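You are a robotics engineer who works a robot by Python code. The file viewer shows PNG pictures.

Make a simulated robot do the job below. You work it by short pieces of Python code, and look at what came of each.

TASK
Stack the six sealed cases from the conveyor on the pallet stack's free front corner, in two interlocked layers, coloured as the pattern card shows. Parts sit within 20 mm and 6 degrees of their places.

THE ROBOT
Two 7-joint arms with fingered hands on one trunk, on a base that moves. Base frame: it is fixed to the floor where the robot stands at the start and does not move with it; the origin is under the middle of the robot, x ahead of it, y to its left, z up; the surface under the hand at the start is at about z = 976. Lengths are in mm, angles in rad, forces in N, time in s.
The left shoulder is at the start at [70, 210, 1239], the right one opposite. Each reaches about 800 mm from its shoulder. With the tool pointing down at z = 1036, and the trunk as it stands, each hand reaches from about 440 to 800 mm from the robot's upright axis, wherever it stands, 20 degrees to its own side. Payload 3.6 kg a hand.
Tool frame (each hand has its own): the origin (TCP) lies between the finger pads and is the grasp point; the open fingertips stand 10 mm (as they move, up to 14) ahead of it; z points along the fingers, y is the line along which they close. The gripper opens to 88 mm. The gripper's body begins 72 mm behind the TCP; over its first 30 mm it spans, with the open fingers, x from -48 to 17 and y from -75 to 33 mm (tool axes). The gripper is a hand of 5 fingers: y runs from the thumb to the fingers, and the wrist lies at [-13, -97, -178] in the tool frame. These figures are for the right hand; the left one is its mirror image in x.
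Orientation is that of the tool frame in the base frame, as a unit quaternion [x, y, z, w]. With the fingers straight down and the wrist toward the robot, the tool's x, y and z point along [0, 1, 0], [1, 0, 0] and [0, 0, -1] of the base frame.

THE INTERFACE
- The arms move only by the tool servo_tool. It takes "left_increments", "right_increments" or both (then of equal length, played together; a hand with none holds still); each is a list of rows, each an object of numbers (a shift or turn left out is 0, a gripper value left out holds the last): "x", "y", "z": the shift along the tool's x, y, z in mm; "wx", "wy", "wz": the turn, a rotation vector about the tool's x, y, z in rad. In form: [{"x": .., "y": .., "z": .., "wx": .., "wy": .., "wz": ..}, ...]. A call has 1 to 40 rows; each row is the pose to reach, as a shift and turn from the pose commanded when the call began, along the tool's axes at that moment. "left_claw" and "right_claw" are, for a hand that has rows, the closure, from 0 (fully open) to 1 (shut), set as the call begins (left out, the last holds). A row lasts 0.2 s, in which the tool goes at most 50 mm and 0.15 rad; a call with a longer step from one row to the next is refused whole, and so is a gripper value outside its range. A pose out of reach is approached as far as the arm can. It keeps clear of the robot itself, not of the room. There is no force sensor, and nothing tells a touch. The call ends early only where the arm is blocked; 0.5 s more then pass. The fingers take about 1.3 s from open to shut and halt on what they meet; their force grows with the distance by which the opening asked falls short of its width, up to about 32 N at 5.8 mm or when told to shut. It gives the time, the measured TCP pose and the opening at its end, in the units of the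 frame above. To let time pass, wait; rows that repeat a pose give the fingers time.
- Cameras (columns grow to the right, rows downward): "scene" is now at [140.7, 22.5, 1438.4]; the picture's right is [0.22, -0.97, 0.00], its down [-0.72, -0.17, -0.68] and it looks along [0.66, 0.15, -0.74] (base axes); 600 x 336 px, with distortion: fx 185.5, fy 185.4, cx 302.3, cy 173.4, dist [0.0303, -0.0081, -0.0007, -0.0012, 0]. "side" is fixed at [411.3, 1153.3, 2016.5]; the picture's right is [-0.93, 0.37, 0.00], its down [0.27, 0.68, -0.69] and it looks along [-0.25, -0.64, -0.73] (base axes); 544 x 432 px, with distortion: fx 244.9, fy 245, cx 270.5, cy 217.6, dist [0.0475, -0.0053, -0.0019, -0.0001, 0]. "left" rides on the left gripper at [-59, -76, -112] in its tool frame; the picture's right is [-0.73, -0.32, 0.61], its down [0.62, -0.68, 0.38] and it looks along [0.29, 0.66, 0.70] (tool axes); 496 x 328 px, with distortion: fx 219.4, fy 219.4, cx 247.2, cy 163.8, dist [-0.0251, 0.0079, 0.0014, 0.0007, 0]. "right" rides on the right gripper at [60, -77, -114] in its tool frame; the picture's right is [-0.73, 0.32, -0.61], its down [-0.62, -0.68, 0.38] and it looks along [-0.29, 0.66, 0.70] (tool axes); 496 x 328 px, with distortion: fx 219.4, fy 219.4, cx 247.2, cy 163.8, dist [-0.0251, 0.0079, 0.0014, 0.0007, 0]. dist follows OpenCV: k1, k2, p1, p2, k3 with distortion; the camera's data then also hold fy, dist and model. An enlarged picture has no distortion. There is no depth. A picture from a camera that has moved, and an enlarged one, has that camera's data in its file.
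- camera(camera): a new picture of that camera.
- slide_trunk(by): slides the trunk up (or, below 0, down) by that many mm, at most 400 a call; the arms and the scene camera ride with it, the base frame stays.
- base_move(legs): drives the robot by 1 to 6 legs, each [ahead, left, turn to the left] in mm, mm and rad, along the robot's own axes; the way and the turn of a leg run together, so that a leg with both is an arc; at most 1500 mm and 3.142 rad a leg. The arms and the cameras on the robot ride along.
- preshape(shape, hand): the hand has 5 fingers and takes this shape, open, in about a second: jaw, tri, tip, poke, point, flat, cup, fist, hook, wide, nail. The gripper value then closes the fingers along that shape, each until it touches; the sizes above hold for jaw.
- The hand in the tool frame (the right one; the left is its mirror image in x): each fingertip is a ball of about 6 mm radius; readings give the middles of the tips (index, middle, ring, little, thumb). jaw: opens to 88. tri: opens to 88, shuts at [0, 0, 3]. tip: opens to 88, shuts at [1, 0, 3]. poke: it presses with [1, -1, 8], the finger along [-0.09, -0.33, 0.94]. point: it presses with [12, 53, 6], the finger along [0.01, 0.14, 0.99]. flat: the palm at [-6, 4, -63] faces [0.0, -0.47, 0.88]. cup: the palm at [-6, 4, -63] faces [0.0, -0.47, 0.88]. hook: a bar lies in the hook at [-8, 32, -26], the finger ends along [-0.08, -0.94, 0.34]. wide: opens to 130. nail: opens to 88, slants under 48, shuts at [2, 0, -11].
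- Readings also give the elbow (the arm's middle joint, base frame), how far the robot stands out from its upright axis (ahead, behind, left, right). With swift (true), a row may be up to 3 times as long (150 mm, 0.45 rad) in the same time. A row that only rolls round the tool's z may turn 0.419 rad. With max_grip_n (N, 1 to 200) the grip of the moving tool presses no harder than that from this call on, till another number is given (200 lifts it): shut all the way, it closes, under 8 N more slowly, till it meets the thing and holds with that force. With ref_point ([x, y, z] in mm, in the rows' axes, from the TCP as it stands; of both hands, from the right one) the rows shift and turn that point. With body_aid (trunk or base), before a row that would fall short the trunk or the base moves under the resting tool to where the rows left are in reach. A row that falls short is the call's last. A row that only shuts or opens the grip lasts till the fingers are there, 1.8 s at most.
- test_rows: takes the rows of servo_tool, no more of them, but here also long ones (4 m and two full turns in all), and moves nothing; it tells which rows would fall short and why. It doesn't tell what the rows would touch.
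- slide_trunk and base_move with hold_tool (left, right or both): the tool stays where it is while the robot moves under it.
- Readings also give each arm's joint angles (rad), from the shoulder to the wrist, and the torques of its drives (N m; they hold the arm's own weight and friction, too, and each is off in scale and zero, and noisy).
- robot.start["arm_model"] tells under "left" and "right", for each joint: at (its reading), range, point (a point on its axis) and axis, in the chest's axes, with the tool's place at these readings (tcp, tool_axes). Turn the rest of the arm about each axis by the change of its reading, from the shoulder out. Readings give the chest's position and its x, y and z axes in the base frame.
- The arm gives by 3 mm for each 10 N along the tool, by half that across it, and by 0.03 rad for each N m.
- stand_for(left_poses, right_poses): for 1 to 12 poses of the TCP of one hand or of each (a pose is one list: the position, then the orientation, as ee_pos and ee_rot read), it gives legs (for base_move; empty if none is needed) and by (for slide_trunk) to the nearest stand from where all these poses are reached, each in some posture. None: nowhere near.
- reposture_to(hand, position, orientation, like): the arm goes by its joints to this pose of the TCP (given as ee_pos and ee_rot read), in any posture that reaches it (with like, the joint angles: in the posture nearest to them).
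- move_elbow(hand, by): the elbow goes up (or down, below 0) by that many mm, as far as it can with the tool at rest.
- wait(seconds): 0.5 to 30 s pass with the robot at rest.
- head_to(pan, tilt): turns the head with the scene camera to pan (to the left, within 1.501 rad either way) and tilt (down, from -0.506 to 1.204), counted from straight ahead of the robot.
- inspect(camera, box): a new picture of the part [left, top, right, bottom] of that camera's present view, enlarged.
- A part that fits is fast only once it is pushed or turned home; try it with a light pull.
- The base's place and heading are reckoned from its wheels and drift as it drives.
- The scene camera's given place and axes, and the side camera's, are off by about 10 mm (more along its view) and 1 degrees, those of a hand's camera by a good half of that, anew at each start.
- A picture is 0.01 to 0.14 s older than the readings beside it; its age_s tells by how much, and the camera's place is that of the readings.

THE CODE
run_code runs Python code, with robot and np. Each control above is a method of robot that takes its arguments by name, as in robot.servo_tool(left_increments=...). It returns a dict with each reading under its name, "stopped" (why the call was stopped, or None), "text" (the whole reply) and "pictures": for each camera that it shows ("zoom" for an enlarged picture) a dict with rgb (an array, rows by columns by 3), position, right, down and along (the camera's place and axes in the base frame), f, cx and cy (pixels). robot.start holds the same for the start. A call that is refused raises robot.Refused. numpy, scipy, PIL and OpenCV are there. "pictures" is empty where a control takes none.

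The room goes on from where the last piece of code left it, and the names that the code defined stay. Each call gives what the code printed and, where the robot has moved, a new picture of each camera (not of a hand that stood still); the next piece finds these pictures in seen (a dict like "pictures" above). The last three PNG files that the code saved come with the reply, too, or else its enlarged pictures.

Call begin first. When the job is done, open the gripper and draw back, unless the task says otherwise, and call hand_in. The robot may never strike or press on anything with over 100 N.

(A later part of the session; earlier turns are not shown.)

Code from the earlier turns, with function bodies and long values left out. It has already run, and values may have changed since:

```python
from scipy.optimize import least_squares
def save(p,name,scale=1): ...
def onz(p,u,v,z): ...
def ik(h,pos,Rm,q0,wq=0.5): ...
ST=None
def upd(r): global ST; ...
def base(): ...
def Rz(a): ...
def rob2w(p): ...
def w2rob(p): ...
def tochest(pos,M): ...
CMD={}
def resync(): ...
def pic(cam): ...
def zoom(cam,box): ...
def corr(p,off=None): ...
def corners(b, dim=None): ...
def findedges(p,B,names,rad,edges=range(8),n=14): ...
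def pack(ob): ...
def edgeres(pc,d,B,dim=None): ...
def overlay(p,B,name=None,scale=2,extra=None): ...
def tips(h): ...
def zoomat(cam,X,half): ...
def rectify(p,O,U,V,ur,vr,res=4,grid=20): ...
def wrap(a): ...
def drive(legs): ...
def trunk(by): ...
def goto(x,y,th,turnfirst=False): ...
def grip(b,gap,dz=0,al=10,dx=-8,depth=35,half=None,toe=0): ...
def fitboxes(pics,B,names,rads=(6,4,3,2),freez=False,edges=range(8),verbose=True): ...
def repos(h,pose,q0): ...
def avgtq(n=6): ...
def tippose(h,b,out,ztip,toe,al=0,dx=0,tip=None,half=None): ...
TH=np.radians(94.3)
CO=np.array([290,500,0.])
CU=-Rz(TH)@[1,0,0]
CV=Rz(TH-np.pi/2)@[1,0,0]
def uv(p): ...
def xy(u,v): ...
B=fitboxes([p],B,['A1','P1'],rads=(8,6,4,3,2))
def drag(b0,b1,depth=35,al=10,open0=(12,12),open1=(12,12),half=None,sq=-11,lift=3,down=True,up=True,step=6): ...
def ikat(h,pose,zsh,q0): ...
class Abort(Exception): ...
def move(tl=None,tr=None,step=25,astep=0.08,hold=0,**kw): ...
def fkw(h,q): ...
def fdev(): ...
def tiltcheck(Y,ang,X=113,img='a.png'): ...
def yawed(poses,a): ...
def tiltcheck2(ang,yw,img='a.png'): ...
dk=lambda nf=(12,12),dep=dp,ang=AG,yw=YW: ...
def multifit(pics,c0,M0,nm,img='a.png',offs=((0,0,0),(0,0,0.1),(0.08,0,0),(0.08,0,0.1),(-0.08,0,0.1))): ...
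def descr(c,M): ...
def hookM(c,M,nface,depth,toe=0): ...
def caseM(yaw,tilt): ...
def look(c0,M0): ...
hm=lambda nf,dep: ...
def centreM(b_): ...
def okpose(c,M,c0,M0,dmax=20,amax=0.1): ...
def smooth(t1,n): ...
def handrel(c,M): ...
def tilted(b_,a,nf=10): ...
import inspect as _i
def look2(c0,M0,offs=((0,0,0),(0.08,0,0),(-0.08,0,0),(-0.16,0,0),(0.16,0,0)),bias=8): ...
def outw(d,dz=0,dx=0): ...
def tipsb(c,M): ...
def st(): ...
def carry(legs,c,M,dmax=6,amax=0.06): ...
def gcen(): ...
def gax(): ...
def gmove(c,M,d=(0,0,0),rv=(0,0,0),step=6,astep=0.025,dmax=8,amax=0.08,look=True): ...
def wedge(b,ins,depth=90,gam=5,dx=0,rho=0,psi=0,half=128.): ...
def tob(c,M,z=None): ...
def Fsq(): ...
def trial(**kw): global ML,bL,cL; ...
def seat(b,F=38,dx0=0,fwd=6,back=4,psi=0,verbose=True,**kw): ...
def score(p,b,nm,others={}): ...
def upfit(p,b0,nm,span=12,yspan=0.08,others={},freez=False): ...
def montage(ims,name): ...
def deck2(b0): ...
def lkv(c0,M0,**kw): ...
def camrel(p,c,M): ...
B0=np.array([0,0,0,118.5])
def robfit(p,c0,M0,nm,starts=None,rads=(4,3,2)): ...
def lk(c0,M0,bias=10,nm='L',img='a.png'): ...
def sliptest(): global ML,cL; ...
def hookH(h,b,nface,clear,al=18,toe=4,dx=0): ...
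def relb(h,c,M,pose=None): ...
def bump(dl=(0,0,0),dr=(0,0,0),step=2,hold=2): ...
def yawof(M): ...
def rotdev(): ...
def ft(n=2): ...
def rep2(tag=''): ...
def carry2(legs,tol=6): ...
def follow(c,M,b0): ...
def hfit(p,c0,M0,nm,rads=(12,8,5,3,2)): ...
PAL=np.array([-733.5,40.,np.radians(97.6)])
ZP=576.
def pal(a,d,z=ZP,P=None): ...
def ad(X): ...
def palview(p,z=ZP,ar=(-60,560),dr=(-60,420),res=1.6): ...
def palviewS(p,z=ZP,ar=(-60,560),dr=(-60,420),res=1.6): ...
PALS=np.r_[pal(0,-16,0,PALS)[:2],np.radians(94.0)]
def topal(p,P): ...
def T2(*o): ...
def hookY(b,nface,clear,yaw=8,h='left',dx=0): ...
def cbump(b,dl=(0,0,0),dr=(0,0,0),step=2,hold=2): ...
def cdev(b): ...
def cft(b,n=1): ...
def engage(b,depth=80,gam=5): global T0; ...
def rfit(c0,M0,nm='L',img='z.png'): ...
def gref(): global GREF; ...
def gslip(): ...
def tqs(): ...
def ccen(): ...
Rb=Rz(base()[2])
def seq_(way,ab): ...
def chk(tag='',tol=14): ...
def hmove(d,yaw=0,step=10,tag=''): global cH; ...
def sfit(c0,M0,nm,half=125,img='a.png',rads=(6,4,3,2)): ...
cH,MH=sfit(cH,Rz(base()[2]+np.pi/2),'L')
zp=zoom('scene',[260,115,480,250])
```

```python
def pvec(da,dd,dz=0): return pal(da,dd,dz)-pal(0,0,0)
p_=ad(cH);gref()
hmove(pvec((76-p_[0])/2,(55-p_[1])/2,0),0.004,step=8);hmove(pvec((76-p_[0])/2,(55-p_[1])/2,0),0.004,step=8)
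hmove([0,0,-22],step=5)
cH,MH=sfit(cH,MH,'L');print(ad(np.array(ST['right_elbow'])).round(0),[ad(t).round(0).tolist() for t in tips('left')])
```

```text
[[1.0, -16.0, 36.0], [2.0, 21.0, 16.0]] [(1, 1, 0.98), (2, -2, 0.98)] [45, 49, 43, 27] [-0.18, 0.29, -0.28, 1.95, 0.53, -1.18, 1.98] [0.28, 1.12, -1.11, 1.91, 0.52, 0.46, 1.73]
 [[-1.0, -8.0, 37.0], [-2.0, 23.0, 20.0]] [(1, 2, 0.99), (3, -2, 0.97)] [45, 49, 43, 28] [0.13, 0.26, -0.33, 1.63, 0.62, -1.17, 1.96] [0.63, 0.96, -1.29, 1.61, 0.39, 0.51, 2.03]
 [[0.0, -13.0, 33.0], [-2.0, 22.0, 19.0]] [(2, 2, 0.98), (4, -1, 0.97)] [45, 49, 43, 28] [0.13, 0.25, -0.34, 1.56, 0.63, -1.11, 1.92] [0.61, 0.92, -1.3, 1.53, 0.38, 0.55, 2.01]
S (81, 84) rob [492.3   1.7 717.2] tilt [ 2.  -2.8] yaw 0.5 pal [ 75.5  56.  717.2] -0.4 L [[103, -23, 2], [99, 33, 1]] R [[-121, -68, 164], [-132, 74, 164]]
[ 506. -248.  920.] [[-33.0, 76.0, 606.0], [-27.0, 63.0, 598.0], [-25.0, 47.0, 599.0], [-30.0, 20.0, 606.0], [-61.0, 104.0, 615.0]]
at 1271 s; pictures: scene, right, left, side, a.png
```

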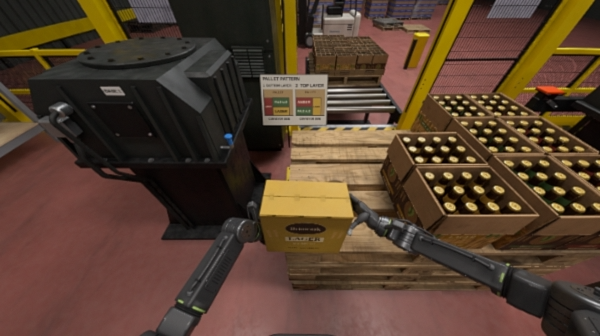

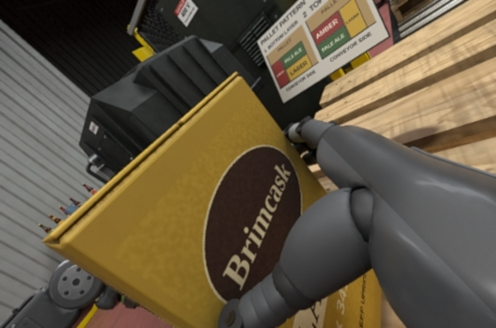

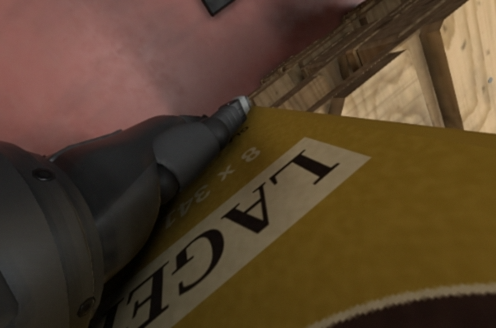

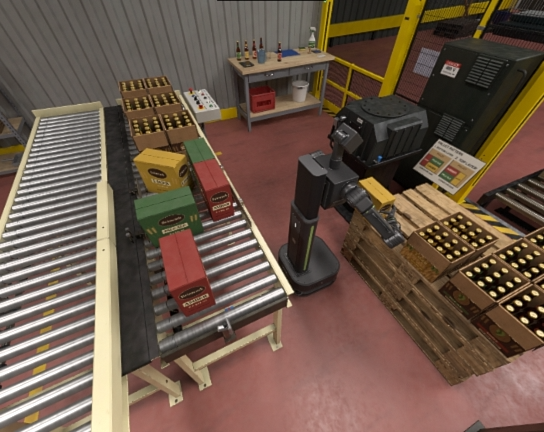

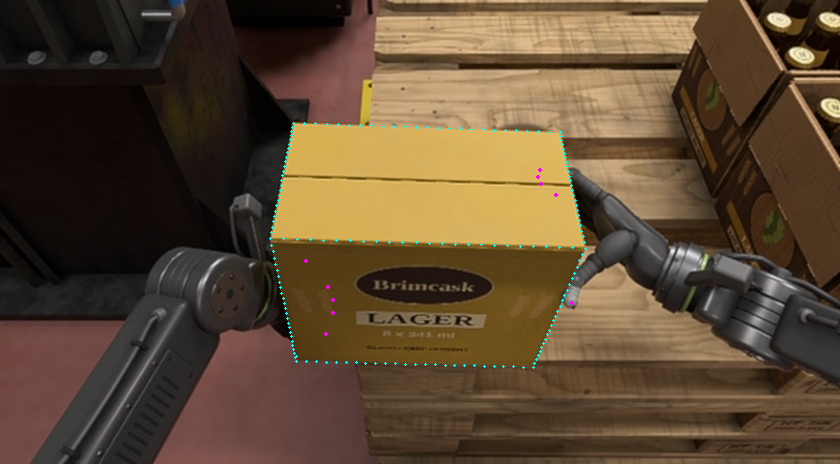

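```python
bH=tob(cH,MH)
def setdown(b,steps):
    for dl,dr in steps:
        cbump(b,dl,dr,step=2.5,hold=1);print(cdev(b),tips('left')[0,2].round(0))
setdown(bH,[((0,0,-12),(0,0,-12)),((0,0,-8),(0,0,-6)),((0,1,-8),(0,0,-4)),((0,2,-8),(0,-1,0)),((0,2,-8),(0,-3,0)),((0,2,-6),(0,-4,0))])
cH,MH=sfit(np.r_[cH[:2],ZP+118.5],Rz(bH[2]),'L')
```

```text
[[2.0, -13.0, 37.0], [-3.0, 19.0, 17.0]] 592.0
[[6.0, -14.0, 33.0], [-2.0, 21.0, 23.0]] 586.0
[[3.0, -8.0, 32.0], [1.0, 12.0, 16.0]] 579.0
[[2.0, -8.0, 25.0], [2.0, 8.0, 15.0]] 574.0
[[-2.0, -4.0, 10.0], [1.0, 6.0, 9.0]] 574.0
[[1.0, -4.0, 6.0], [2.0, 1.0, 3.0]] 567.0
S (82, 82) rob [489.5   5.4 690.3] tilt [ 0. -0.] yaw 0.8 pal [ 70.8  53.3 690.3] -0.0 L [[107, -22, -4], [104, 27, -5]] R [[-129, -70, 166], [-136, 71, 171]]
at 1281 s; pictures: scene, right, left, side, a.png
```

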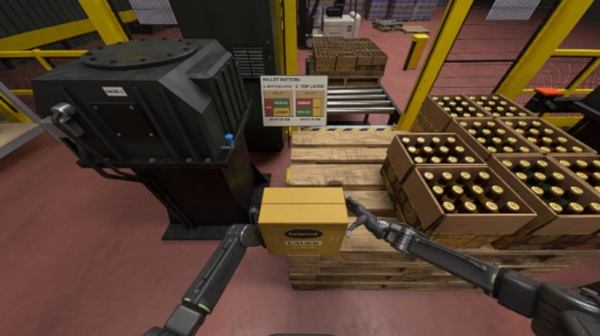

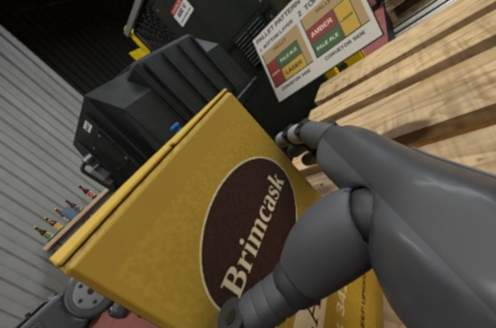

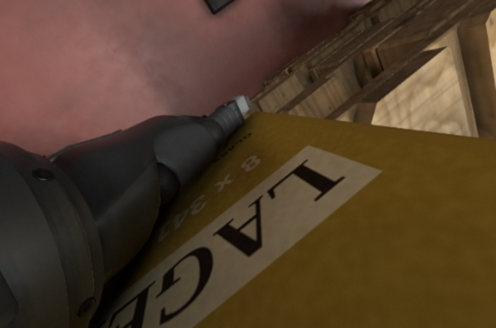

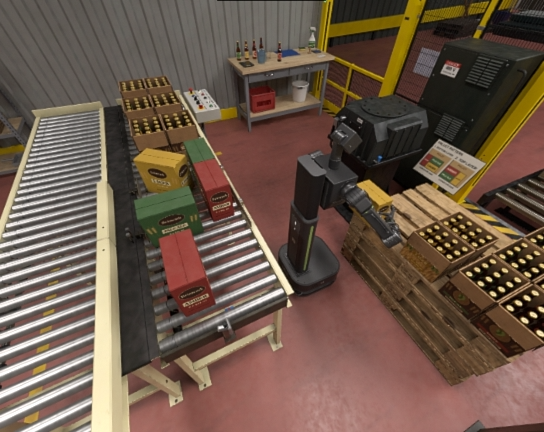

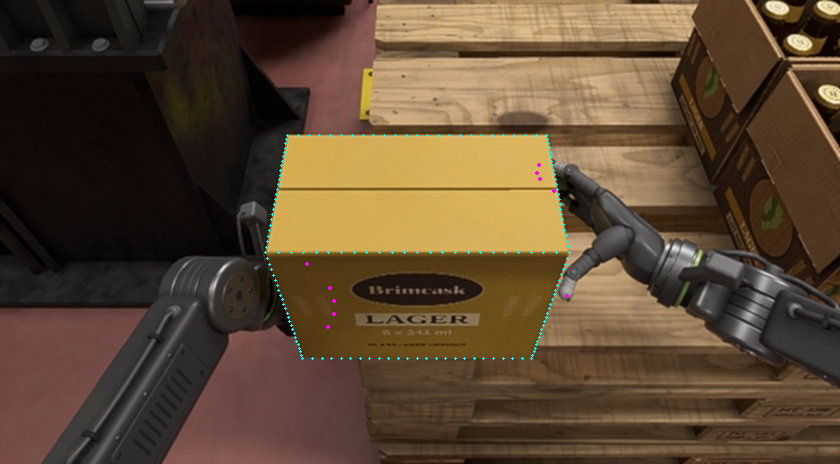

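```python
cbump(bH,(0,0,-5),(0,-10,0),step=3,hold=1);cbump(bH,(0,50,0),(0,-30,0),step=10,hold=1);print(cdev(bH))
cbump(bH,(0,0,100),(-30,0,170),step=20,hold=1)
bL1=tob(cH,MH,ZP+237);B['L1']=bL1
def pushpose(h,b,out,ztip,al=10,dx=0,toe=0):
    return tippose(h,b,out+6,ztip,toe,al,dx,tip=np.array(ST[h+'_fingertips'][1]))
move(pushpose('left',bL1,10,ZP+85),None,step=8,hold=2);T0=avgtq(2)
for o in (-5,-15,-35,-55):
    move(pushpose('left',bL1,o,ZP+85),None,step=4,hold=1);print(o,cdev(bL1)[0],cft(bL1)[0])
move(pushpose('left',bL1,10,ZP+85),None,step=15,hold=1)
cH,MH=sfit(cH+pvec(45,0),MH,'L')
```

```text
[[-7.0, -0.0, 5.0], [1.0, -0.0, 2.0]]
-5 [-1.0, -9.0, 4.0] [-0. -7.  0.]
-15 [-5.0, -23.0, 5.0] [  5. -20.  -3.]
-35 [-6.0, -20.0, 6.0] [  4. -16.  -1.]
-55 [-3.0, -18.0, 10.0] [  6. -19.   1.]
S (77, 78) rob [489.4 -41.3 690.1] tilt [-0.  -0.1] yaw 0.3 pal [118.5  52.4 690.1] -0.6 L [[195, -15, 95], [200, 34, 102]] R [[-123, -42, 336], [-132, 100, 341]]
at 1299 s; pictures: scene, right, left, side, a.png
```

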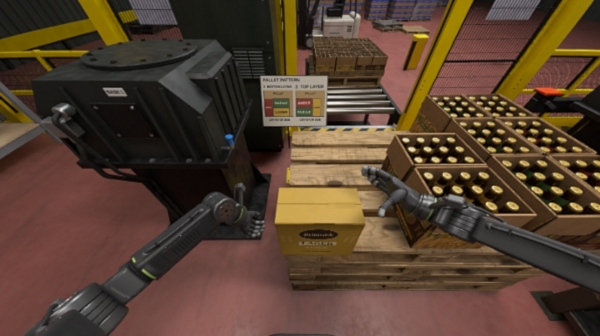

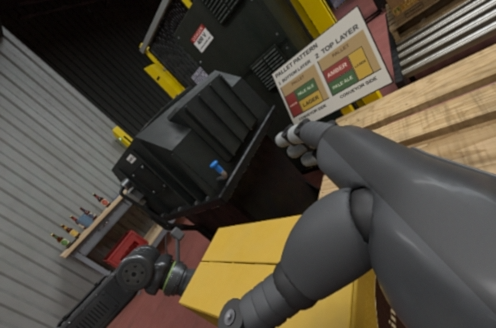

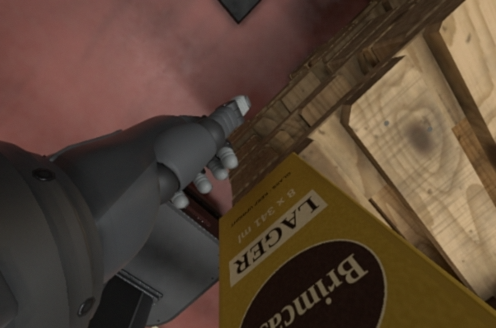

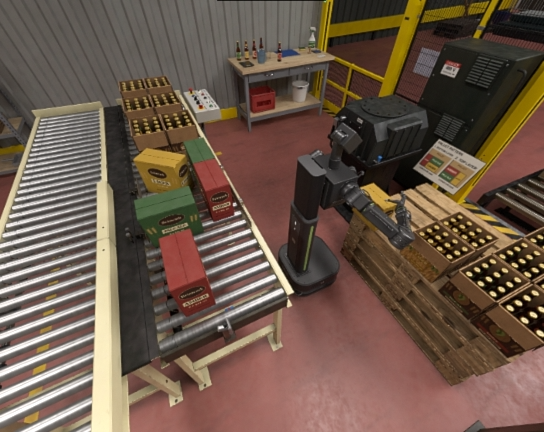

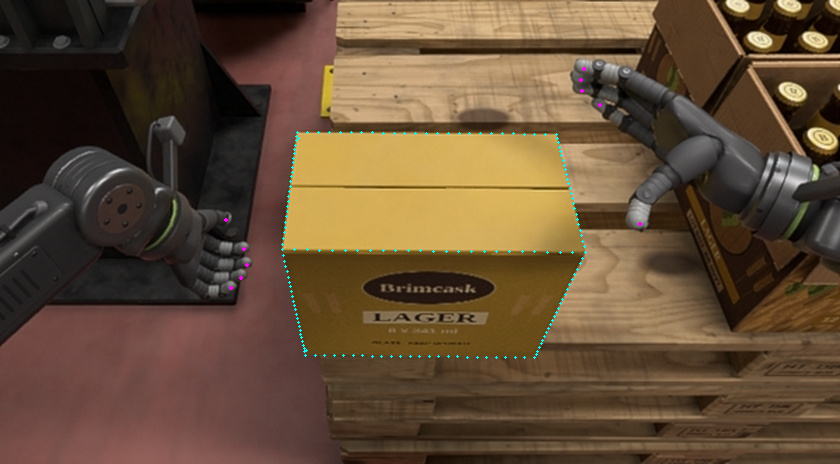

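```python
B['L1']=tob(cH,MH,ZP+237);PB={'L1':np.r_[ad(cH)[:2],wrap(B['L1'][2]-PAL[2]),ZP+237]}
def rbox(X,Y,zb,yaw=0): return np.r_[rob2w([X,Y,0])[:2],base()[2]+np.pi/2+yaw,zb+237]
def chestz(): return ST['chest position'][2]
def ready(X=340,dz=-380,step=25):
    b=rbox(X,0,chestz()+dz);move(hookY(b,60,0),wedge(b,-40,depth=80)[1],step=step)
b=rbox(340,0,chestz()-380)
move(hookY(b,60,0),wedge(b,-40,depth=0)[1],step=20)
trunk(1400-chestz());ready()
print(ST['left_joint angles'],ST['right_joint angles'],ST['stands out'],ST['left_elbow'],ST['trunk travel left (down, up)'])
z=zoomat('side',np.r_[xy(-180,130),976],62);save(z,'a.png',1.9)
U=np.r_[CU[:2],0];V=np.r_[CV[:2],0]
rectify(z,np.r_[xy(0,0),976],U,-V,(-360,60),(-480,200),res=1.6,grid=40).save('z.png')
```

```text
[-0.091, 0.995, -0.606, 2.292, 0.691, -0.93, 2.536] [0.365, 1.501, -1.276, 2.255, 0.951, 0.543, 1.428] [422.0, 267.0, 534.0, 582.0] [-332.9, -303.7, 1215.3] [-935.0, 5.0]
at 1307 s; pictures: scene, right, left, side, a.png, z.png
```

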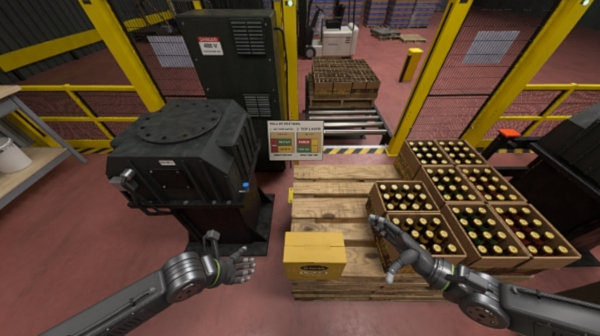

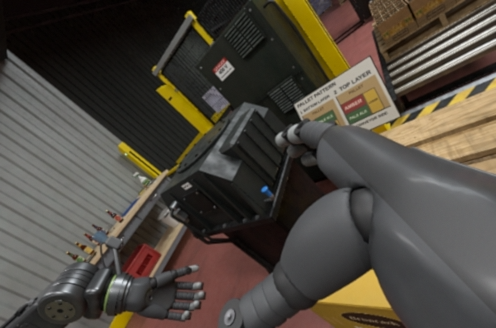

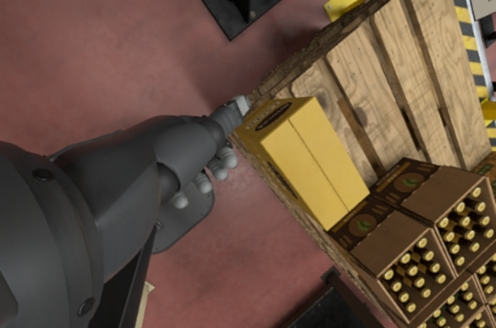

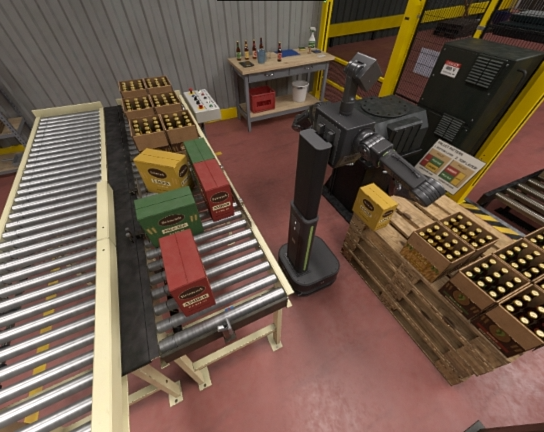

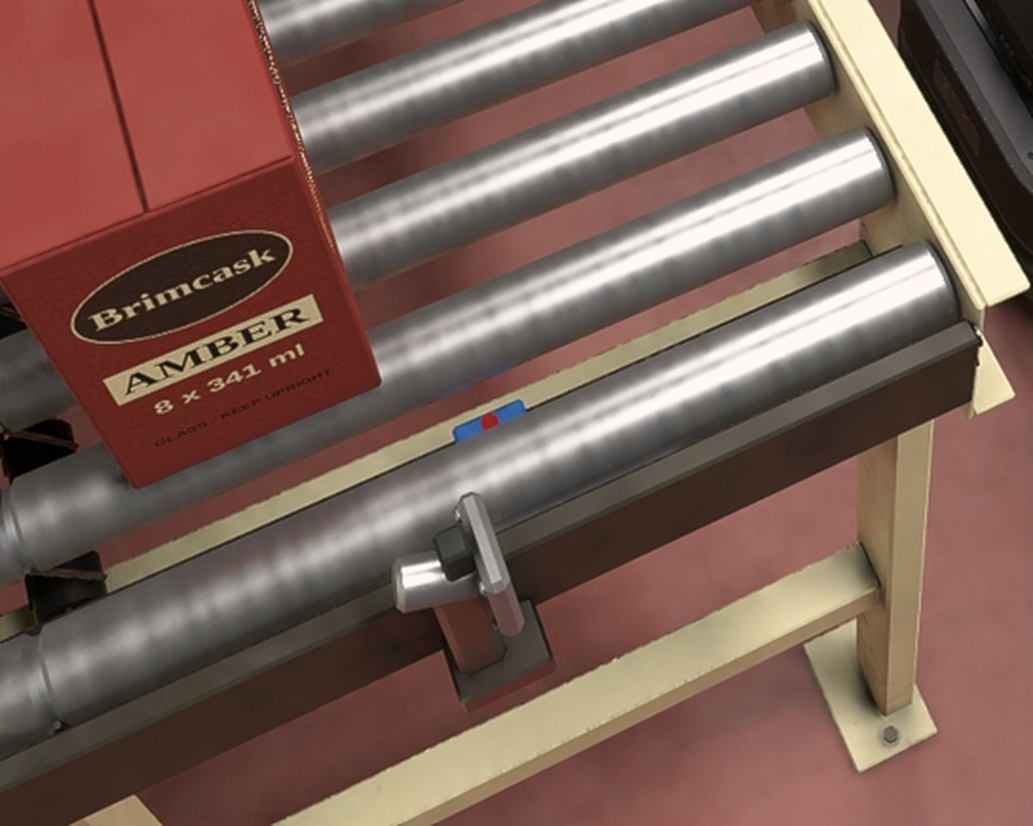

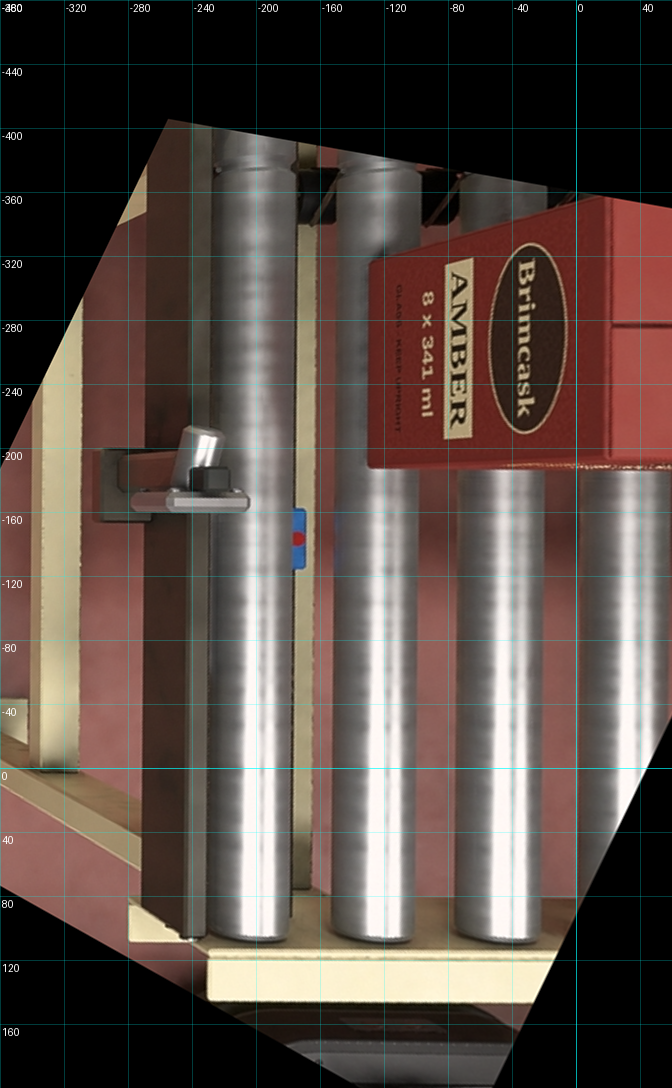

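```python
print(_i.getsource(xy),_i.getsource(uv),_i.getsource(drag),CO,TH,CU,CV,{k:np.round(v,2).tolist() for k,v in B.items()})
COW,THW=np.array(CO[:2],float).copy(),float(TH)
def setframe(pW,pO):
    """pW,pO: the same planar pose (x,y,th) in the side camera's frame and in the wheel frame"""
    global CO,TH,CU,CV,PAL,W2O
    dth=wrap(pO[2]-pW[2]);t=np.array(pO[:2])-(Rz(dth)@np.r_[pW[:2],0])[:2];W2O=np.r_[t,dth]
    CO=w2o(np.r_[COW,0])[:len(CO)];TH=THW+dth;CU=Rz(dth)@CUW;CV=Rz(dth)@CVW;PAL=w2o(PALS)
def w2o(b): b=np.array(b,float);return np.r_[(Rz(W2O[2])@np.r_[b[:2],0])[:2]+W2O[:2],b[2]+W2O[2],b[3:]]
def o2w(b): b=np.array(b,float);return np.r_[(Rz(-W2O[2])@np.r_[b[:2]-W2O[:2],0])[:2],b[2]-W2O[2],b[3:]]
CUW,CVW=np.array(CU,float).copy(),np.array(CV,float).copy()
```

```text
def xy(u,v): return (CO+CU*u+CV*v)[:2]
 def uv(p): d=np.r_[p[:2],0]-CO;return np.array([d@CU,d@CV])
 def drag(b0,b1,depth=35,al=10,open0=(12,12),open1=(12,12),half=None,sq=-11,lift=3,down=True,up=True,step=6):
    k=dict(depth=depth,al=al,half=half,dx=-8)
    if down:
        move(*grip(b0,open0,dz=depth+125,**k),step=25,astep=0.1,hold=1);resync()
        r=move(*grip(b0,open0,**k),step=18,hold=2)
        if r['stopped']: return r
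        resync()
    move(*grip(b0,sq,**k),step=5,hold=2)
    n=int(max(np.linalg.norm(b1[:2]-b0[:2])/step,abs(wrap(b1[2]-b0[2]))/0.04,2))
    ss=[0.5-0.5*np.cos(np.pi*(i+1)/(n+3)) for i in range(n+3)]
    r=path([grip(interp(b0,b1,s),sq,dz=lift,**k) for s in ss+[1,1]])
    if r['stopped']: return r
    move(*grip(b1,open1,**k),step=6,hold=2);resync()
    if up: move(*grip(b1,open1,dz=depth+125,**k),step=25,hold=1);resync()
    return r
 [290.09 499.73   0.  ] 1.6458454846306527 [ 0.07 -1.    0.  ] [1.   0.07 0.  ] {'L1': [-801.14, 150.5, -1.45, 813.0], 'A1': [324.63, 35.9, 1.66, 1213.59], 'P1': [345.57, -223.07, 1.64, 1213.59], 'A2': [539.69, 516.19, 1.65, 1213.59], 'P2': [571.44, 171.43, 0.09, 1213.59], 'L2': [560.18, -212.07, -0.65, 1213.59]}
at 1307 s; pictures: none, as the robot has not moved
```

```python
BW={k:B[k].copy() for k in ('A1','P1','A2','P2','L2')}
setframe(PALS,PAL.copy());print(W2O,ST['right_elbow'])
drive([[70,0,0]]);b=base();drive([[0,0,-((b[2]-(TH-np.pi/2))%(2*np.pi))]])
p=xy(230,-560);goto(p[0],p[1],TH-np.pi/2)
upd(robot.head_to(pan=0.,tilt=0.7));resync()
B={k:w2o(v) for k,v in BW.items()}
ps_=pic('scene');overlay(ps_,B,'a.png',2)
zs=zoom('side',[110,130,290,330]);zs['rs']=1.5
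BW=fitboxes([zs],BW,list(BW),rads=(4,3,2));overlay(zs,BW,'z.png',1.6)
```

```text
[13.89 10.48  0.06] [-465.3, 662.8, 1354.3]
base [-377.3  156.7] -173.26
base [-379.5  153.9] 11.46
base [-246.9  224.7] 8.08
fit n 326 med 0.2 {'A1': array([ 320.42,   30.3 ,   94.11, 1213.59]), 'P1': array([ 338.21, -224.07,   94.1 , 1213.59]), 'A2': array([ 540.23,  518.75,   93.8 , 1213.59]), 'P2': array([ 568.67,  176.48,    3.99, 1213.59]), 'L2': array([ 560.92, -222.03,  -37.08, 1213.59])}
at 1320 s; pictures: scene, right, left, side, a.png, z.png
```

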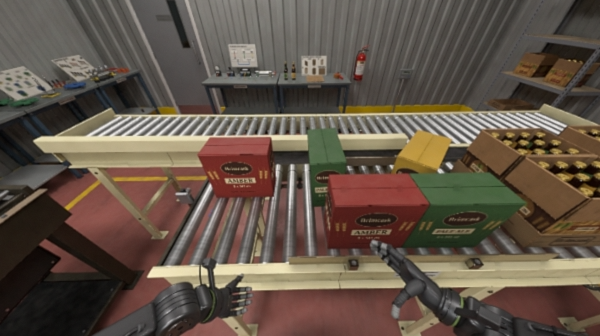

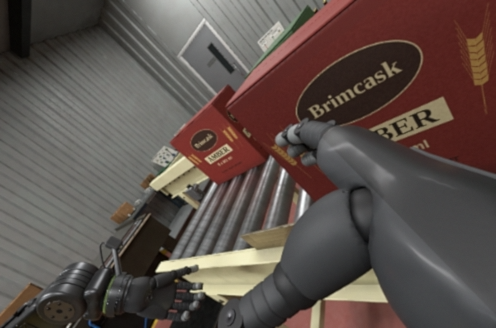

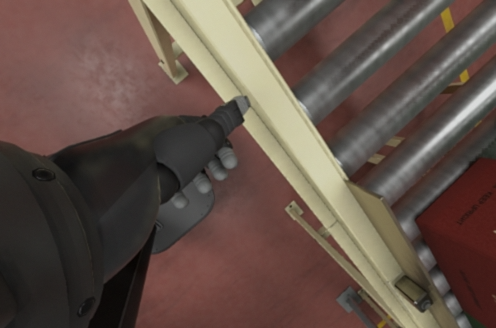

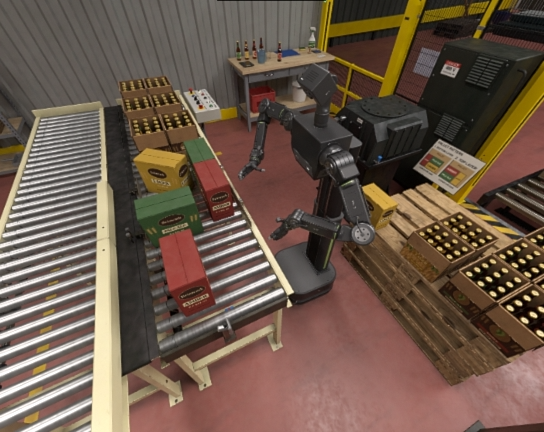

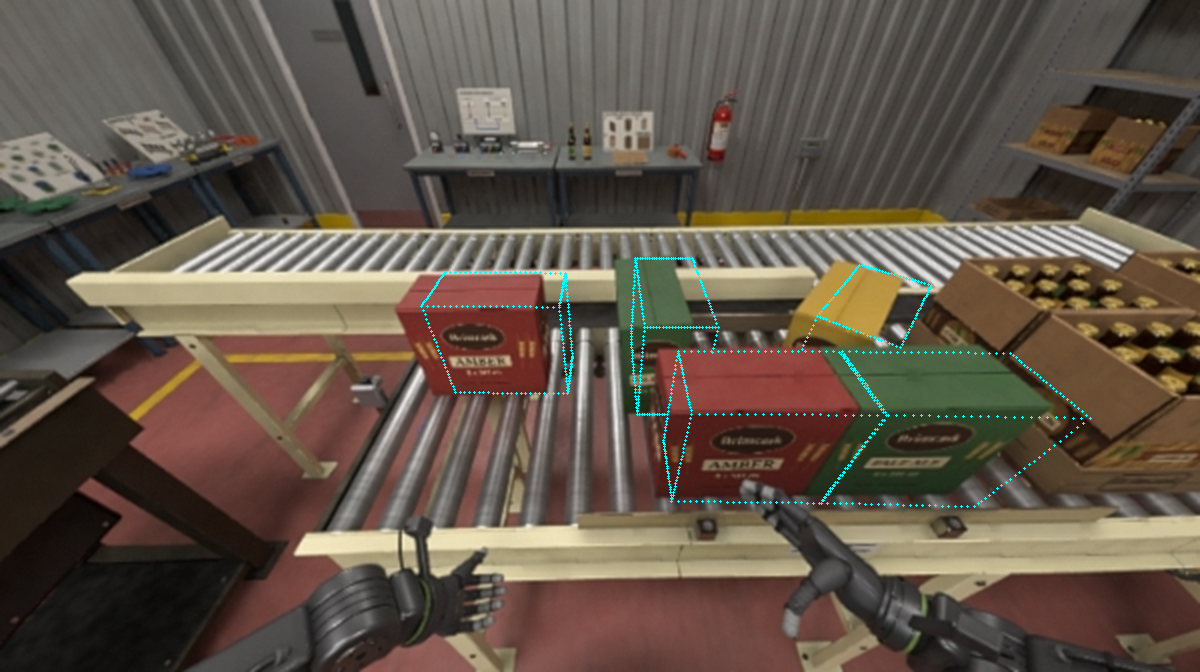

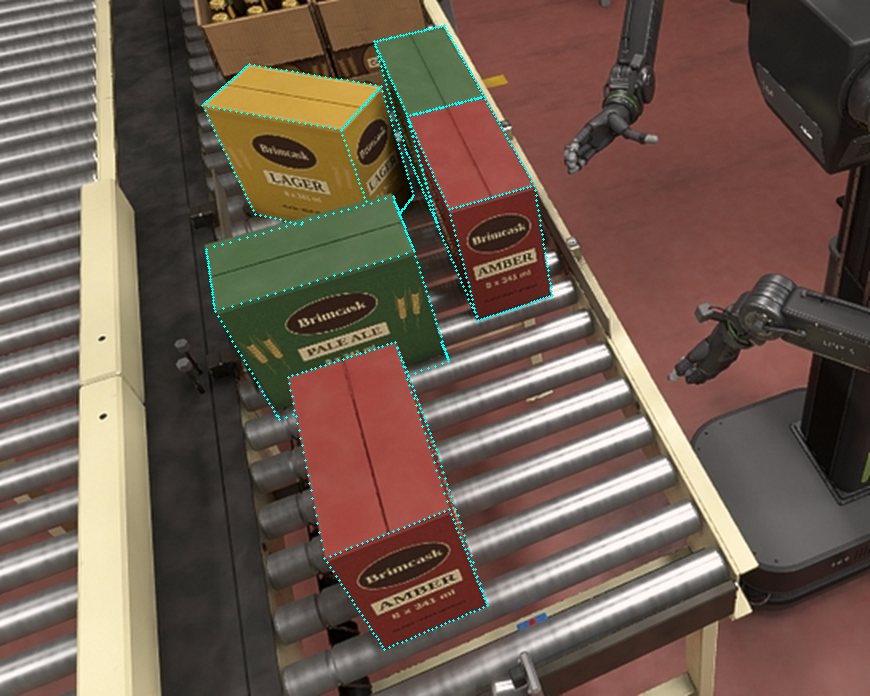

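```python
def camW(p,x):
    """the picture's camera in the fixed frame, for the frame link x"""
    pc=corr(p);Rr=Rz(-x[2]);q=dict(pc);q['position']=Rr@(pc['position']-np.r_[x[:2],0])
    for k in ('right','down','along'): q[k]=Rr@pc[k]
    q['cam']='none';return q
def link(x): setframe(np.zeros(3),x)
def dlink(x,d):
    """link x, changed by d=(ahead,left,turn*100) about the robot"""
    b=base();Rr=Rz(d[2]/100);t=Rr@(np.r_[x[:2],0]-np.r_[b[:2],0])+np.r_[b[:2],0]+Rz(b[2])@np.r_[d[:2],0];return np.r_[t[:2],x[2]+d[2]/100]
def reloc(p,BB,names=None,span=45,img='a.png',held=None):
    names=names or list(BB);best=None;findedges(p,{},[],1)
    def sc_(x,rad):
        Bo=dict(BB)
        if held is not None: Bo['Xheld']=held
        q=camW(p,x);d=pack(findedges(q,Bo,names,rad,range(12),n=10));return d,q
    starts=[(0,0,0)]+[(a,l,0) for a in (-span/2,0,span/2) for l in (-span,-span/2,0,span/2,span) if (a,l)!=(0,0)]
    for s in starts:
        dd=np.array(s,float)
        try:
            for rad in (8,5,3,2):
                d,q=sc_(dlink(W2O,dd),rad*p.get('rs',1))
                dd=least_squares(lambda v:np.r_[edgeres(camW(p,dlink(W2O,v)),d,BB),0.005*v],dd,loss='cauchy',f_scale=max(0.5,rad/4),max_nfev=12).x
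        except Exception as e: continue
        r=edgeres(camW(p,dlink(W2O,dd)),d,BB);n=int((np.abs(r)<0.8).sum())
        if best is None or n>best[0]: best=(n,len(r),dd)
        if n>0.8*len(r) and n>25*len(names): break
    print('reloc',best[:2],best[2].round(1));link(dlink(W2O,best[2]));overlay(camW(p,W2O),BB,img,1200/p['rgb'].shape[1]);return best
reloc(ps_,BW);B={k:w2o(v) for k,v in BW.items()}
print({k:uv(v).round(0).tolist() for k,v in B.items()},uv(base()),np.degrees(base()[2]-TH+np.pi/2))
ze=zoomat('scene',np.r_[xy(-230,0),976],50);save(ze,'z.png',1.6)
```

```text
reloc (205, 252) [ 1.9 11.2  4.1]
{'A1': [470.0, -5.0], 'P1': [725.0, -6.0], 'A2': [-0.0, 251.0], 'P2': [343.0, 254.0], 'L2': [740.0, 216.0]} [ 239.75 -558.06] -2.1931631583390465
at 1320 s; pictures: a.png, z.png
```

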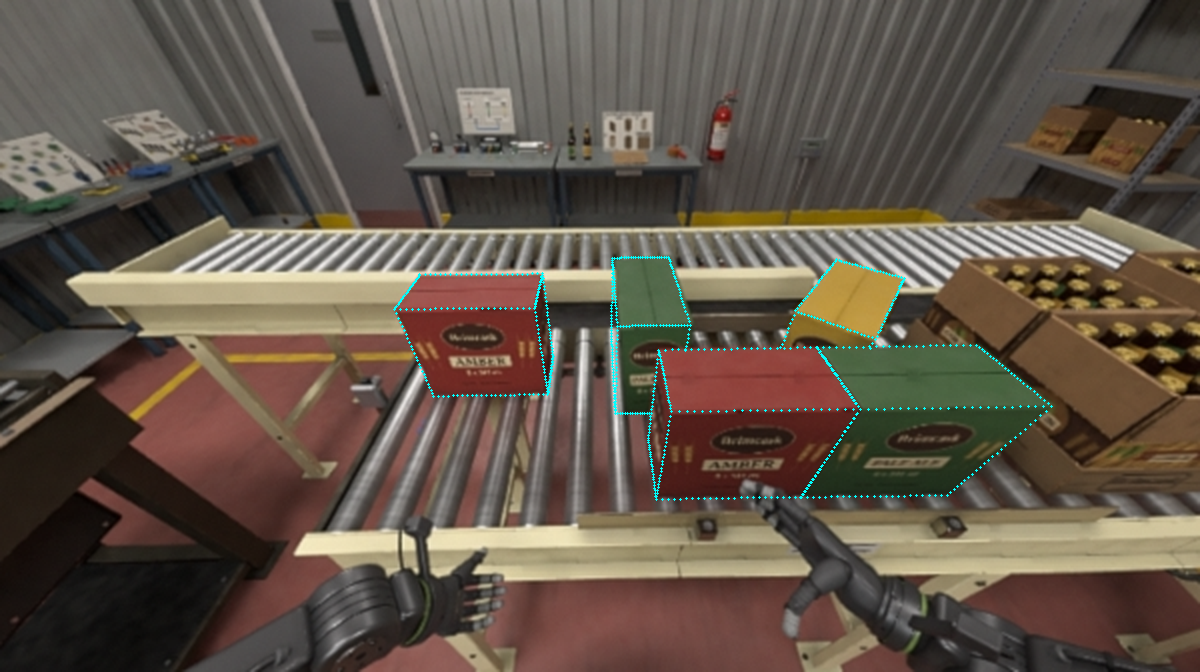

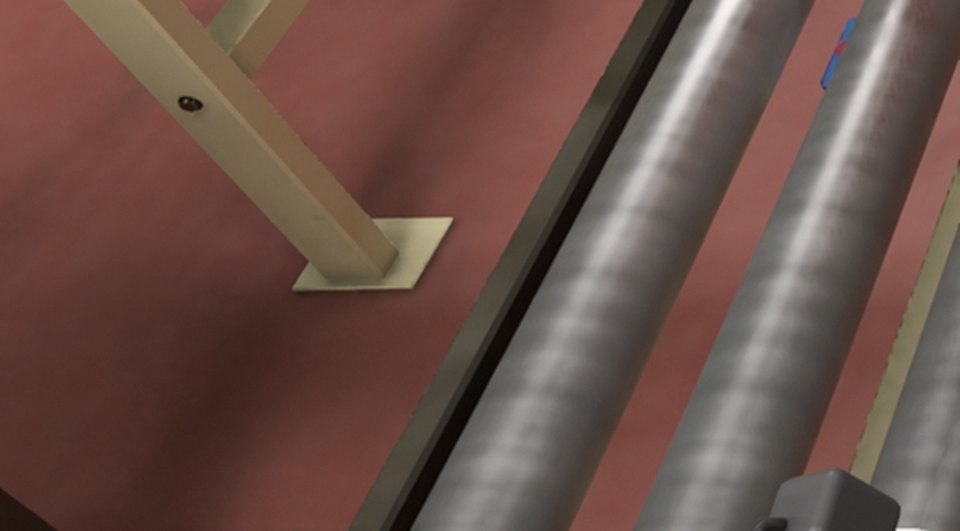

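```python
rectify(ze,np.r_[xy(0,0),976],CU,-CV,(-300,-80),(-120,100),res=4,grid=10).save('z.png')
def across(b): return np.r_[b[:2],b[2]+np.pi/2,b[3]]
print(np.degrees(B['P2'][2]-TH),ST['left_joint angles'],ST['right_joint angles'])
bt=rbox(600,-60,976)
for al in (15,30,40):
    g=grip(bt,10,al=al,dx=-30,half=64)
    for k,h in enumerate(('left','right')):
        print(al,h,[(lambda r:(r[0].round(2).tolist(),float(r[1]),float(r[2]),r[3].tolist()))(ikat(h,g[k],1400,q0)) for q0 in (ST[h+'_joint angles'],[2.0,0.9,-1.8,1.8,-1.0,1.15,-0.7])])
```

```text
-90.31336748098329 [-0.091, 0.995, -0.606, 2.292, 0.691, -0.93, 2.536] [0.365, 1.501, -1.274, 2.257, 0.955, 0.538, 1.426]
15 left [([1.41, 0.43, -1.61, 1.44, 1.46, -0.94, 2.54], 0.0, 0.46, [355.0, 308.0, 1355.0]), ([1.49, 0.42, -1.72, 1.44, -1.61, 0.87, -0.6], 0.0, 0.54, [358.0, 307.0, 1372.0])]
15 right [([1.42, 0.71, -1.62, 1.54, 1.59, -0.93, 2.3], 0.0, 0.48, [315.0, -391.0, 1361.0]), ([1.46, 0.71, -1.68, 1.54, -1.51, 0.9, -0.84], 0.0, 0.51, [317.0, -390.0, 1370.0])]
30 left [([1.12, 0.45, -1.27, 1.6, 0.94, -1.04, 2.57], 0.0, 0.38, [330.0, 317.0, 1283.0]), ([1.41, 0.48, -1.67, 1.6, -2.06, 0.8, -0.39], 0.0, 0.61, [349.0, 324.0, 1353.0])]
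30 right [([1.13, 0.76, -1.29, 1.69, 1.15, -0.92, 2.37], 0.0, 0.49, [289.0, -404.0, 1305.0]), ([1.33, 0.78, -1.55, 1.69, -1.91, 0.79, -0.7], 0.0, 0.63, [298.0, -408.0, 1343.0])]
40 left [([0.88, 0.4, -1.02, 1.67, 0.64, -1.08, 2.46], 0.0, 0.33, [302.0, 305.0, 1227.0]), ([1.31, 0.51, -1.6, 1.67, -2.37, 0.81, -0.29], 0.0, 0.49, [340.0, 332.0, 1328.0])]
40 right [([0.86, 0.72, -0.98, 1.77, 0.88, -0.95, 2.3], 0.0, 0.46, [264.0, -396.0, 1251.0]), ([1.17, 0.81, -1.42, 1.77, -2.2, 0.75, -0.63], 0.0, 0.66, [283.0, -415.0, 1315.0])]
at 1320 s; pictures: z.png
```

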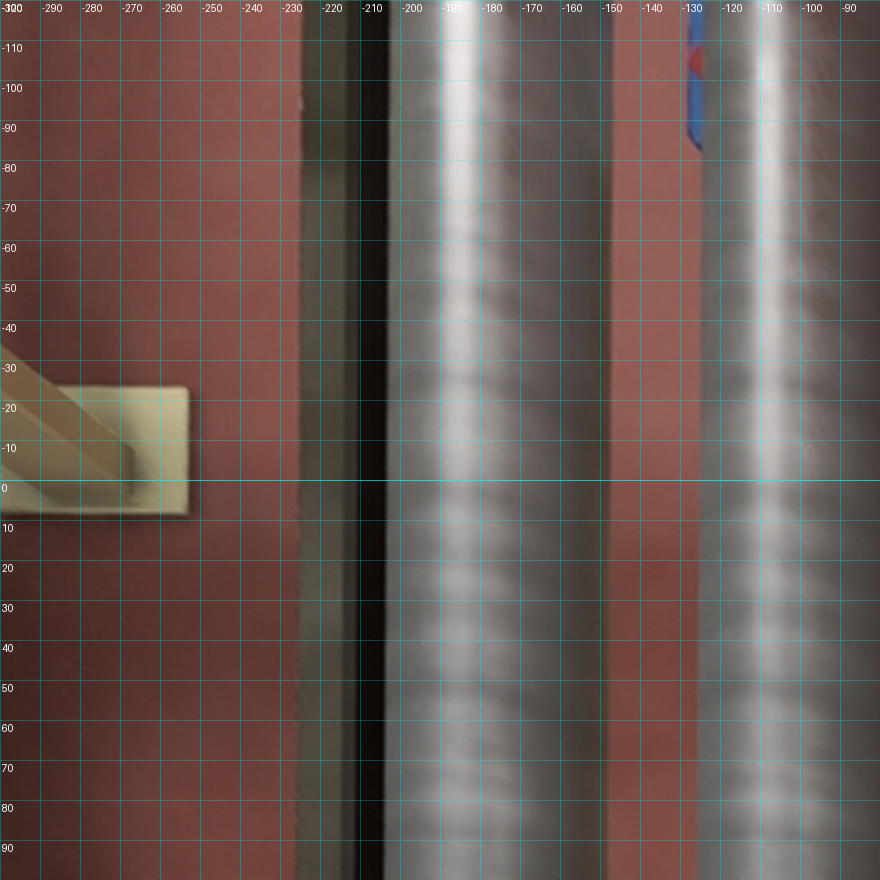

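```python
from scipy.spatial import ConvexHull
def cb_(u,v,yawdeg,z=1213.6): return np.r_[xy(u,v),TH+np.radians(yawdeg),z]
def rectdist(A,Bq):
    def sep(A,Bq):
        best=-1e9
        for i in range(len(A)):
            e=A[(i+1)%len(A)]-A[i];n=np.array([e[1],-e[0]])/np.linalg.norm(e)
            if n@(A[i]-A.mean(0))<0: n=-n
            best=max(best,((Bq-A[i])@n).min())
        return best
    return max(sep(A,Bq),sep(Bq,A))
def foot(b,L=256,W=128,off=0): return corners(np.r_[b[:2]+(Rz(b[2]-np.pi/2)@[off,0,0])[:2],b[2:]],(L,W,237))[:4,:2]
WAY=[(343,254,0),(315,228,-22),(262,165,-33),(225,110,-36),(170,55,-45),(120,35,-60)]
for w0,w1 in zip(WAY[:-1],WAY[1:]):
    for s in (0,0.5,1):
        b=cb_(*(np.array(w0)*(1-s)+np.array(w1)*s));print(np.round(np.array(w0)*(1-s)+np.array(w1)*s),[(round(rectdist(foot(b,128,256),foot(B[k]))),round(rectdist(foot(b,128+2*55,130,-10),foot(B[k])))) for k in ('A1','A2','L2')],np.array([uv(p) for p in foot(b,128,256)])[:,1].round(0).tolist())
move((CMD['left'][0]+[0,0,270],CMD['left'][1]),(CMD['right'][0]+[0,0,170],CMD['right'][1]),step=30)
for h in ('left','right'): upd(robot.preshape(shape='flat',hand=h))
resync();g=grip(rbox(480,0,976),60,dz=170,al=22,half=64)
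repos('right',g[1],[1.3,0.8,-1.4,1.8,1.3,-0.9,2.3]);repos('left',g[0],[1.3,0.8,-1.4,1.8,1.3,-0.9,2.3])
print(ST['left_joint angles'],ST['right_joint angles'],ST['left_elbow'],ST['right_elbow'])
```

```text
[343 254   0] [(67, 120), (151, 96), (200, 145)] [126.0, 126.0, 382.0, 382.0]
[329. 241. -11.] [(44, 85), (124, 71), (224, 169)] [128.0, 103.0, 354.0, 379.0]
[315 228 -22] [(26, 55), (94, 49), (232, 177)] [133.0, 85.0, 323.0, 371.0]
[315 228 -22] [(26, 55), (94, 49), (232, 177)] [133.0, 85.0, 323.0, 371.0]
[288. 196. -28.] [(47, 16), (74, 21), (235, 180)] [113.0, 53.0, 280.0, 340.0]
[262 165 -33] [(61, 6), (60, 5), (227, 172)] [93.0, 23.0, 237.0, 307.0]
[262 165 -33] [(61, 6), (60, 5), (227, 172)] [93.0, 23.0, 237.0, 307.0]
[244. 138. -34.] [(62, 7), (59, 4), (222, 190)] [68.0, -4.0, 207.0, 279.0]
[225 110 -36] [(61, 6), (60, 5), (215, 226)] [44.0, -31.0, 176.0, 251.0]
[225 110 -36] [(61, 6), (60, 5), (215, 226)] [44.0, -31.0, 176.0, 251.0]
[198.  82. -40.] [(61, 19), (56, 1), (202, 274)] [27.0, -56.0, 138.0, 221.0]
[170  55 -45] [(55, 49), (59, 8), (257, 330)] [10.0, -81.0, 100.0, 191.0]
[170  55 -45] [(55, 49), (59, 8), (257, 330)] [10.0, -81.0, 100.0, 191.0]
[145.  45. -52.] [(57, 81), (58, 13), (310, 383)] [18.0, -84.0, 72.0, 174.0]
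[120  35 -60] [(80, 115), (63, 20), (358, 431)] [26.0, -84.0, 44.0, 154.0]
Traceback (most recent call last):
  File "code154", line 17, in <module>
    move((CMD['left'][0]+[0,0,270],CMD['left'][1]),(CMD['right'][0]+[0,0,170],CMD['right'][1]),step=30)
    ~~~~^^^^^^^^^^^^^^^^^^^^^^^^^^^^^^^^^^^^^^^^^^^^^^^^^^^^^^^^^^^^^^^^^^^^^^^^^^^^^^^^^^^^^^^^^^^^^^^
  File "code67", line 27, in move
    return path(ps+[ps[-1]]*hold,**kw)
  File "code67", line 14, in path
    if not tx.startswith('every row is in reach'): raise Abort('not moved: '+tx.split('\nleft fingertips')[0][:600])
                                                   ^^^^^^^^^^^^^^^^^^^^^^^^^^^^^^^^^^^^^^^^^^^^^^^^^^^^^^^^^^^^^^^^^
Abort: not moved: left hand would fall short: row 4, 5, 6, 7, 8, 9 (row 4: joint 4 at its end (1 is at the shoulder); short by 28.0 mm and 0.0 rad; the last pose is in reach with the trunk moved by -100.0 mm; with body_aid the robot looks for a place from which the rows are in reach)
right hand would fall short: row 7, 8, 9 (row 7: joint 4 at its end (1 is at the shoulder); short by 18.0 mm and 0.0 rad; the last pose is in reach with the trunk moved by -200.0 mm; with body_aid the robot looks for a place from which the rows are in reach)
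at 1320 s; pictures: scene, side
```

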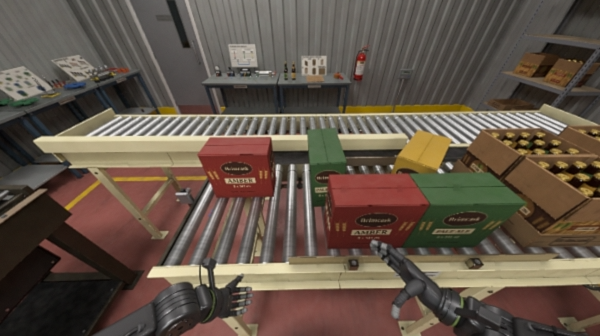

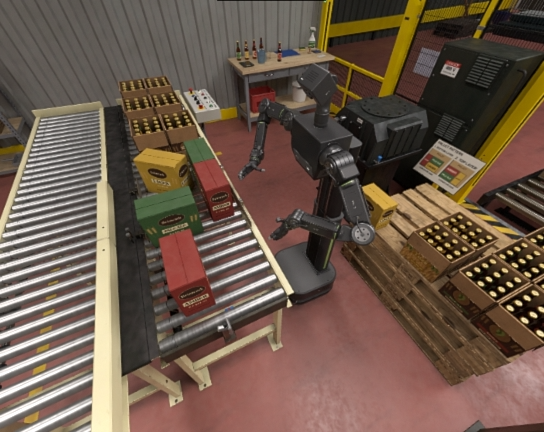

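```python
drive([[-130,0,0]])
for h in ('left','right'): upd(robot.preshape(shape='flat',hand=h))
resync();g=grip(rbox(500,0,976),70,dz=160,al=22,half=64)
for k,h in ((1,'right'),(0,'left')):
    q0=np.array(ST[h+'_joint angles']);q,e,mg=ik(h,*tochest(*g[k]),np.array([1.3,0.8,-1.4,1.8,1.3,-0.9,2.3]),2)
    print(h,q.round(2),e,mg,[w2rob(fkw(h,q0+(q-q0)*s)[0]).round(0).tolist() for s in (0.25,0.5,0.75,1)])
    repos(h,g[k],q)
print(ST['left_joint angles'],ST['right_joint angles'],ST['left_elbow'],ST['right_elbow'],tips('left')[:,2].min())
```

```text
base [-381.2  208.9] 8.14
right [ 1.91  0.91 -1.76  2.01  1.68 -1.    2.6 ] 0.022348109056645703 0.40129655583436197 [[415.0, -137.0, 1181.0], [471.0, -105.0, 1211.0], [502.0, -82.0, 1257.0], [507.0, -85.0, 1316.0]]
right [ 1.91  0.91 -1.76  2.01  1.68 -1.    2.6 ] 0.0 0.4
left [ 1.91  0.94 -1.75  2.02  1.68 -1.01  2.58] 0.021670348684991143 0.4068498913302099 [[405.0, 82.0, 1087.0], [447.0, 60.0, 1152.0], [481.0, 62.0, 1227.0], [507.0, 85.0, 1316.0]]
left [ 1.91  0.94 -1.75  2.02  1.68 -1.01  2.58] 0.0 0.41
[1.847, 0.944, -1.676, 2.032, 1.649, -1.044, 2.595] [1.854, 0.927, -1.684, 2.028, 1.644, -1.038, 2.609] [-179.7, 680.1, 1454.7] [-50.0, -191.0, 1458.3] 1247.8171432627119
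at 1331 s; pictures: scene, right, left, side
```

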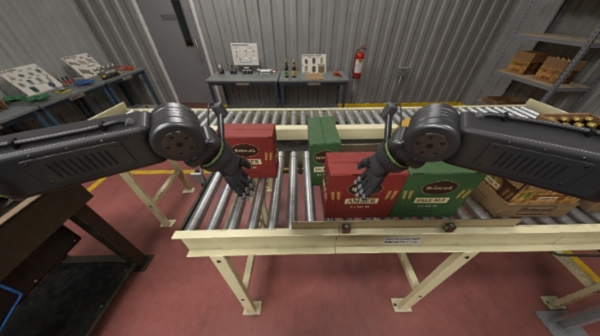

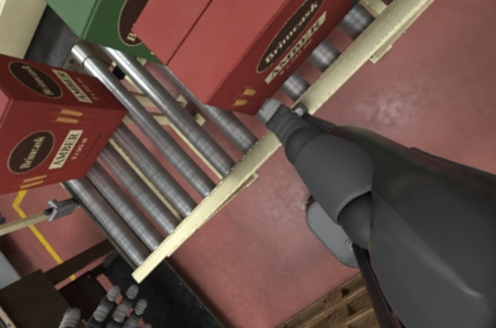

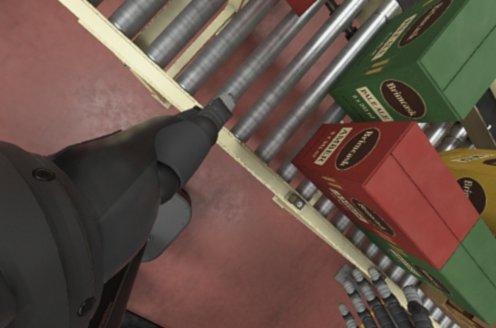

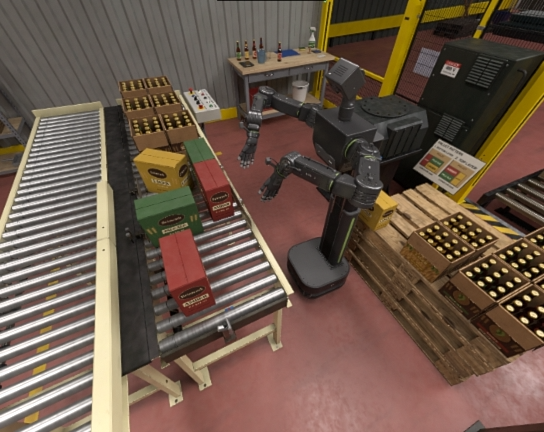

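```python
pS=corr(pic('scene'));print([uv(onz(pS,u_,v_,5)).round(0).tolist() for u_,v_ in ((242,314),(260,314),(262,301),(394,311),(412,310),(391,298))])
def gotoc(u,v,hd=0,turnfirst=False): p=xy(u,v);goto(p[0],p[1],TH-np.pi/2+np.radians(hd),turnfirst)
move((CMD['left'][0]+[0,0,15],CMD['left'][1]),(CMD['right'][0]+[0,0,15],CMD['right'][1]))
print(uv(base()))
```

```text
[[-176.0, -150.0], [-50.0, -154.0], [-48.0, -78.0], [892.0, -157.0], [1022.0, -153.0], [902.0, -79.0]]
[ 231.27 -692.91]
at 1332 s; pictures: scene, right, left, side
```

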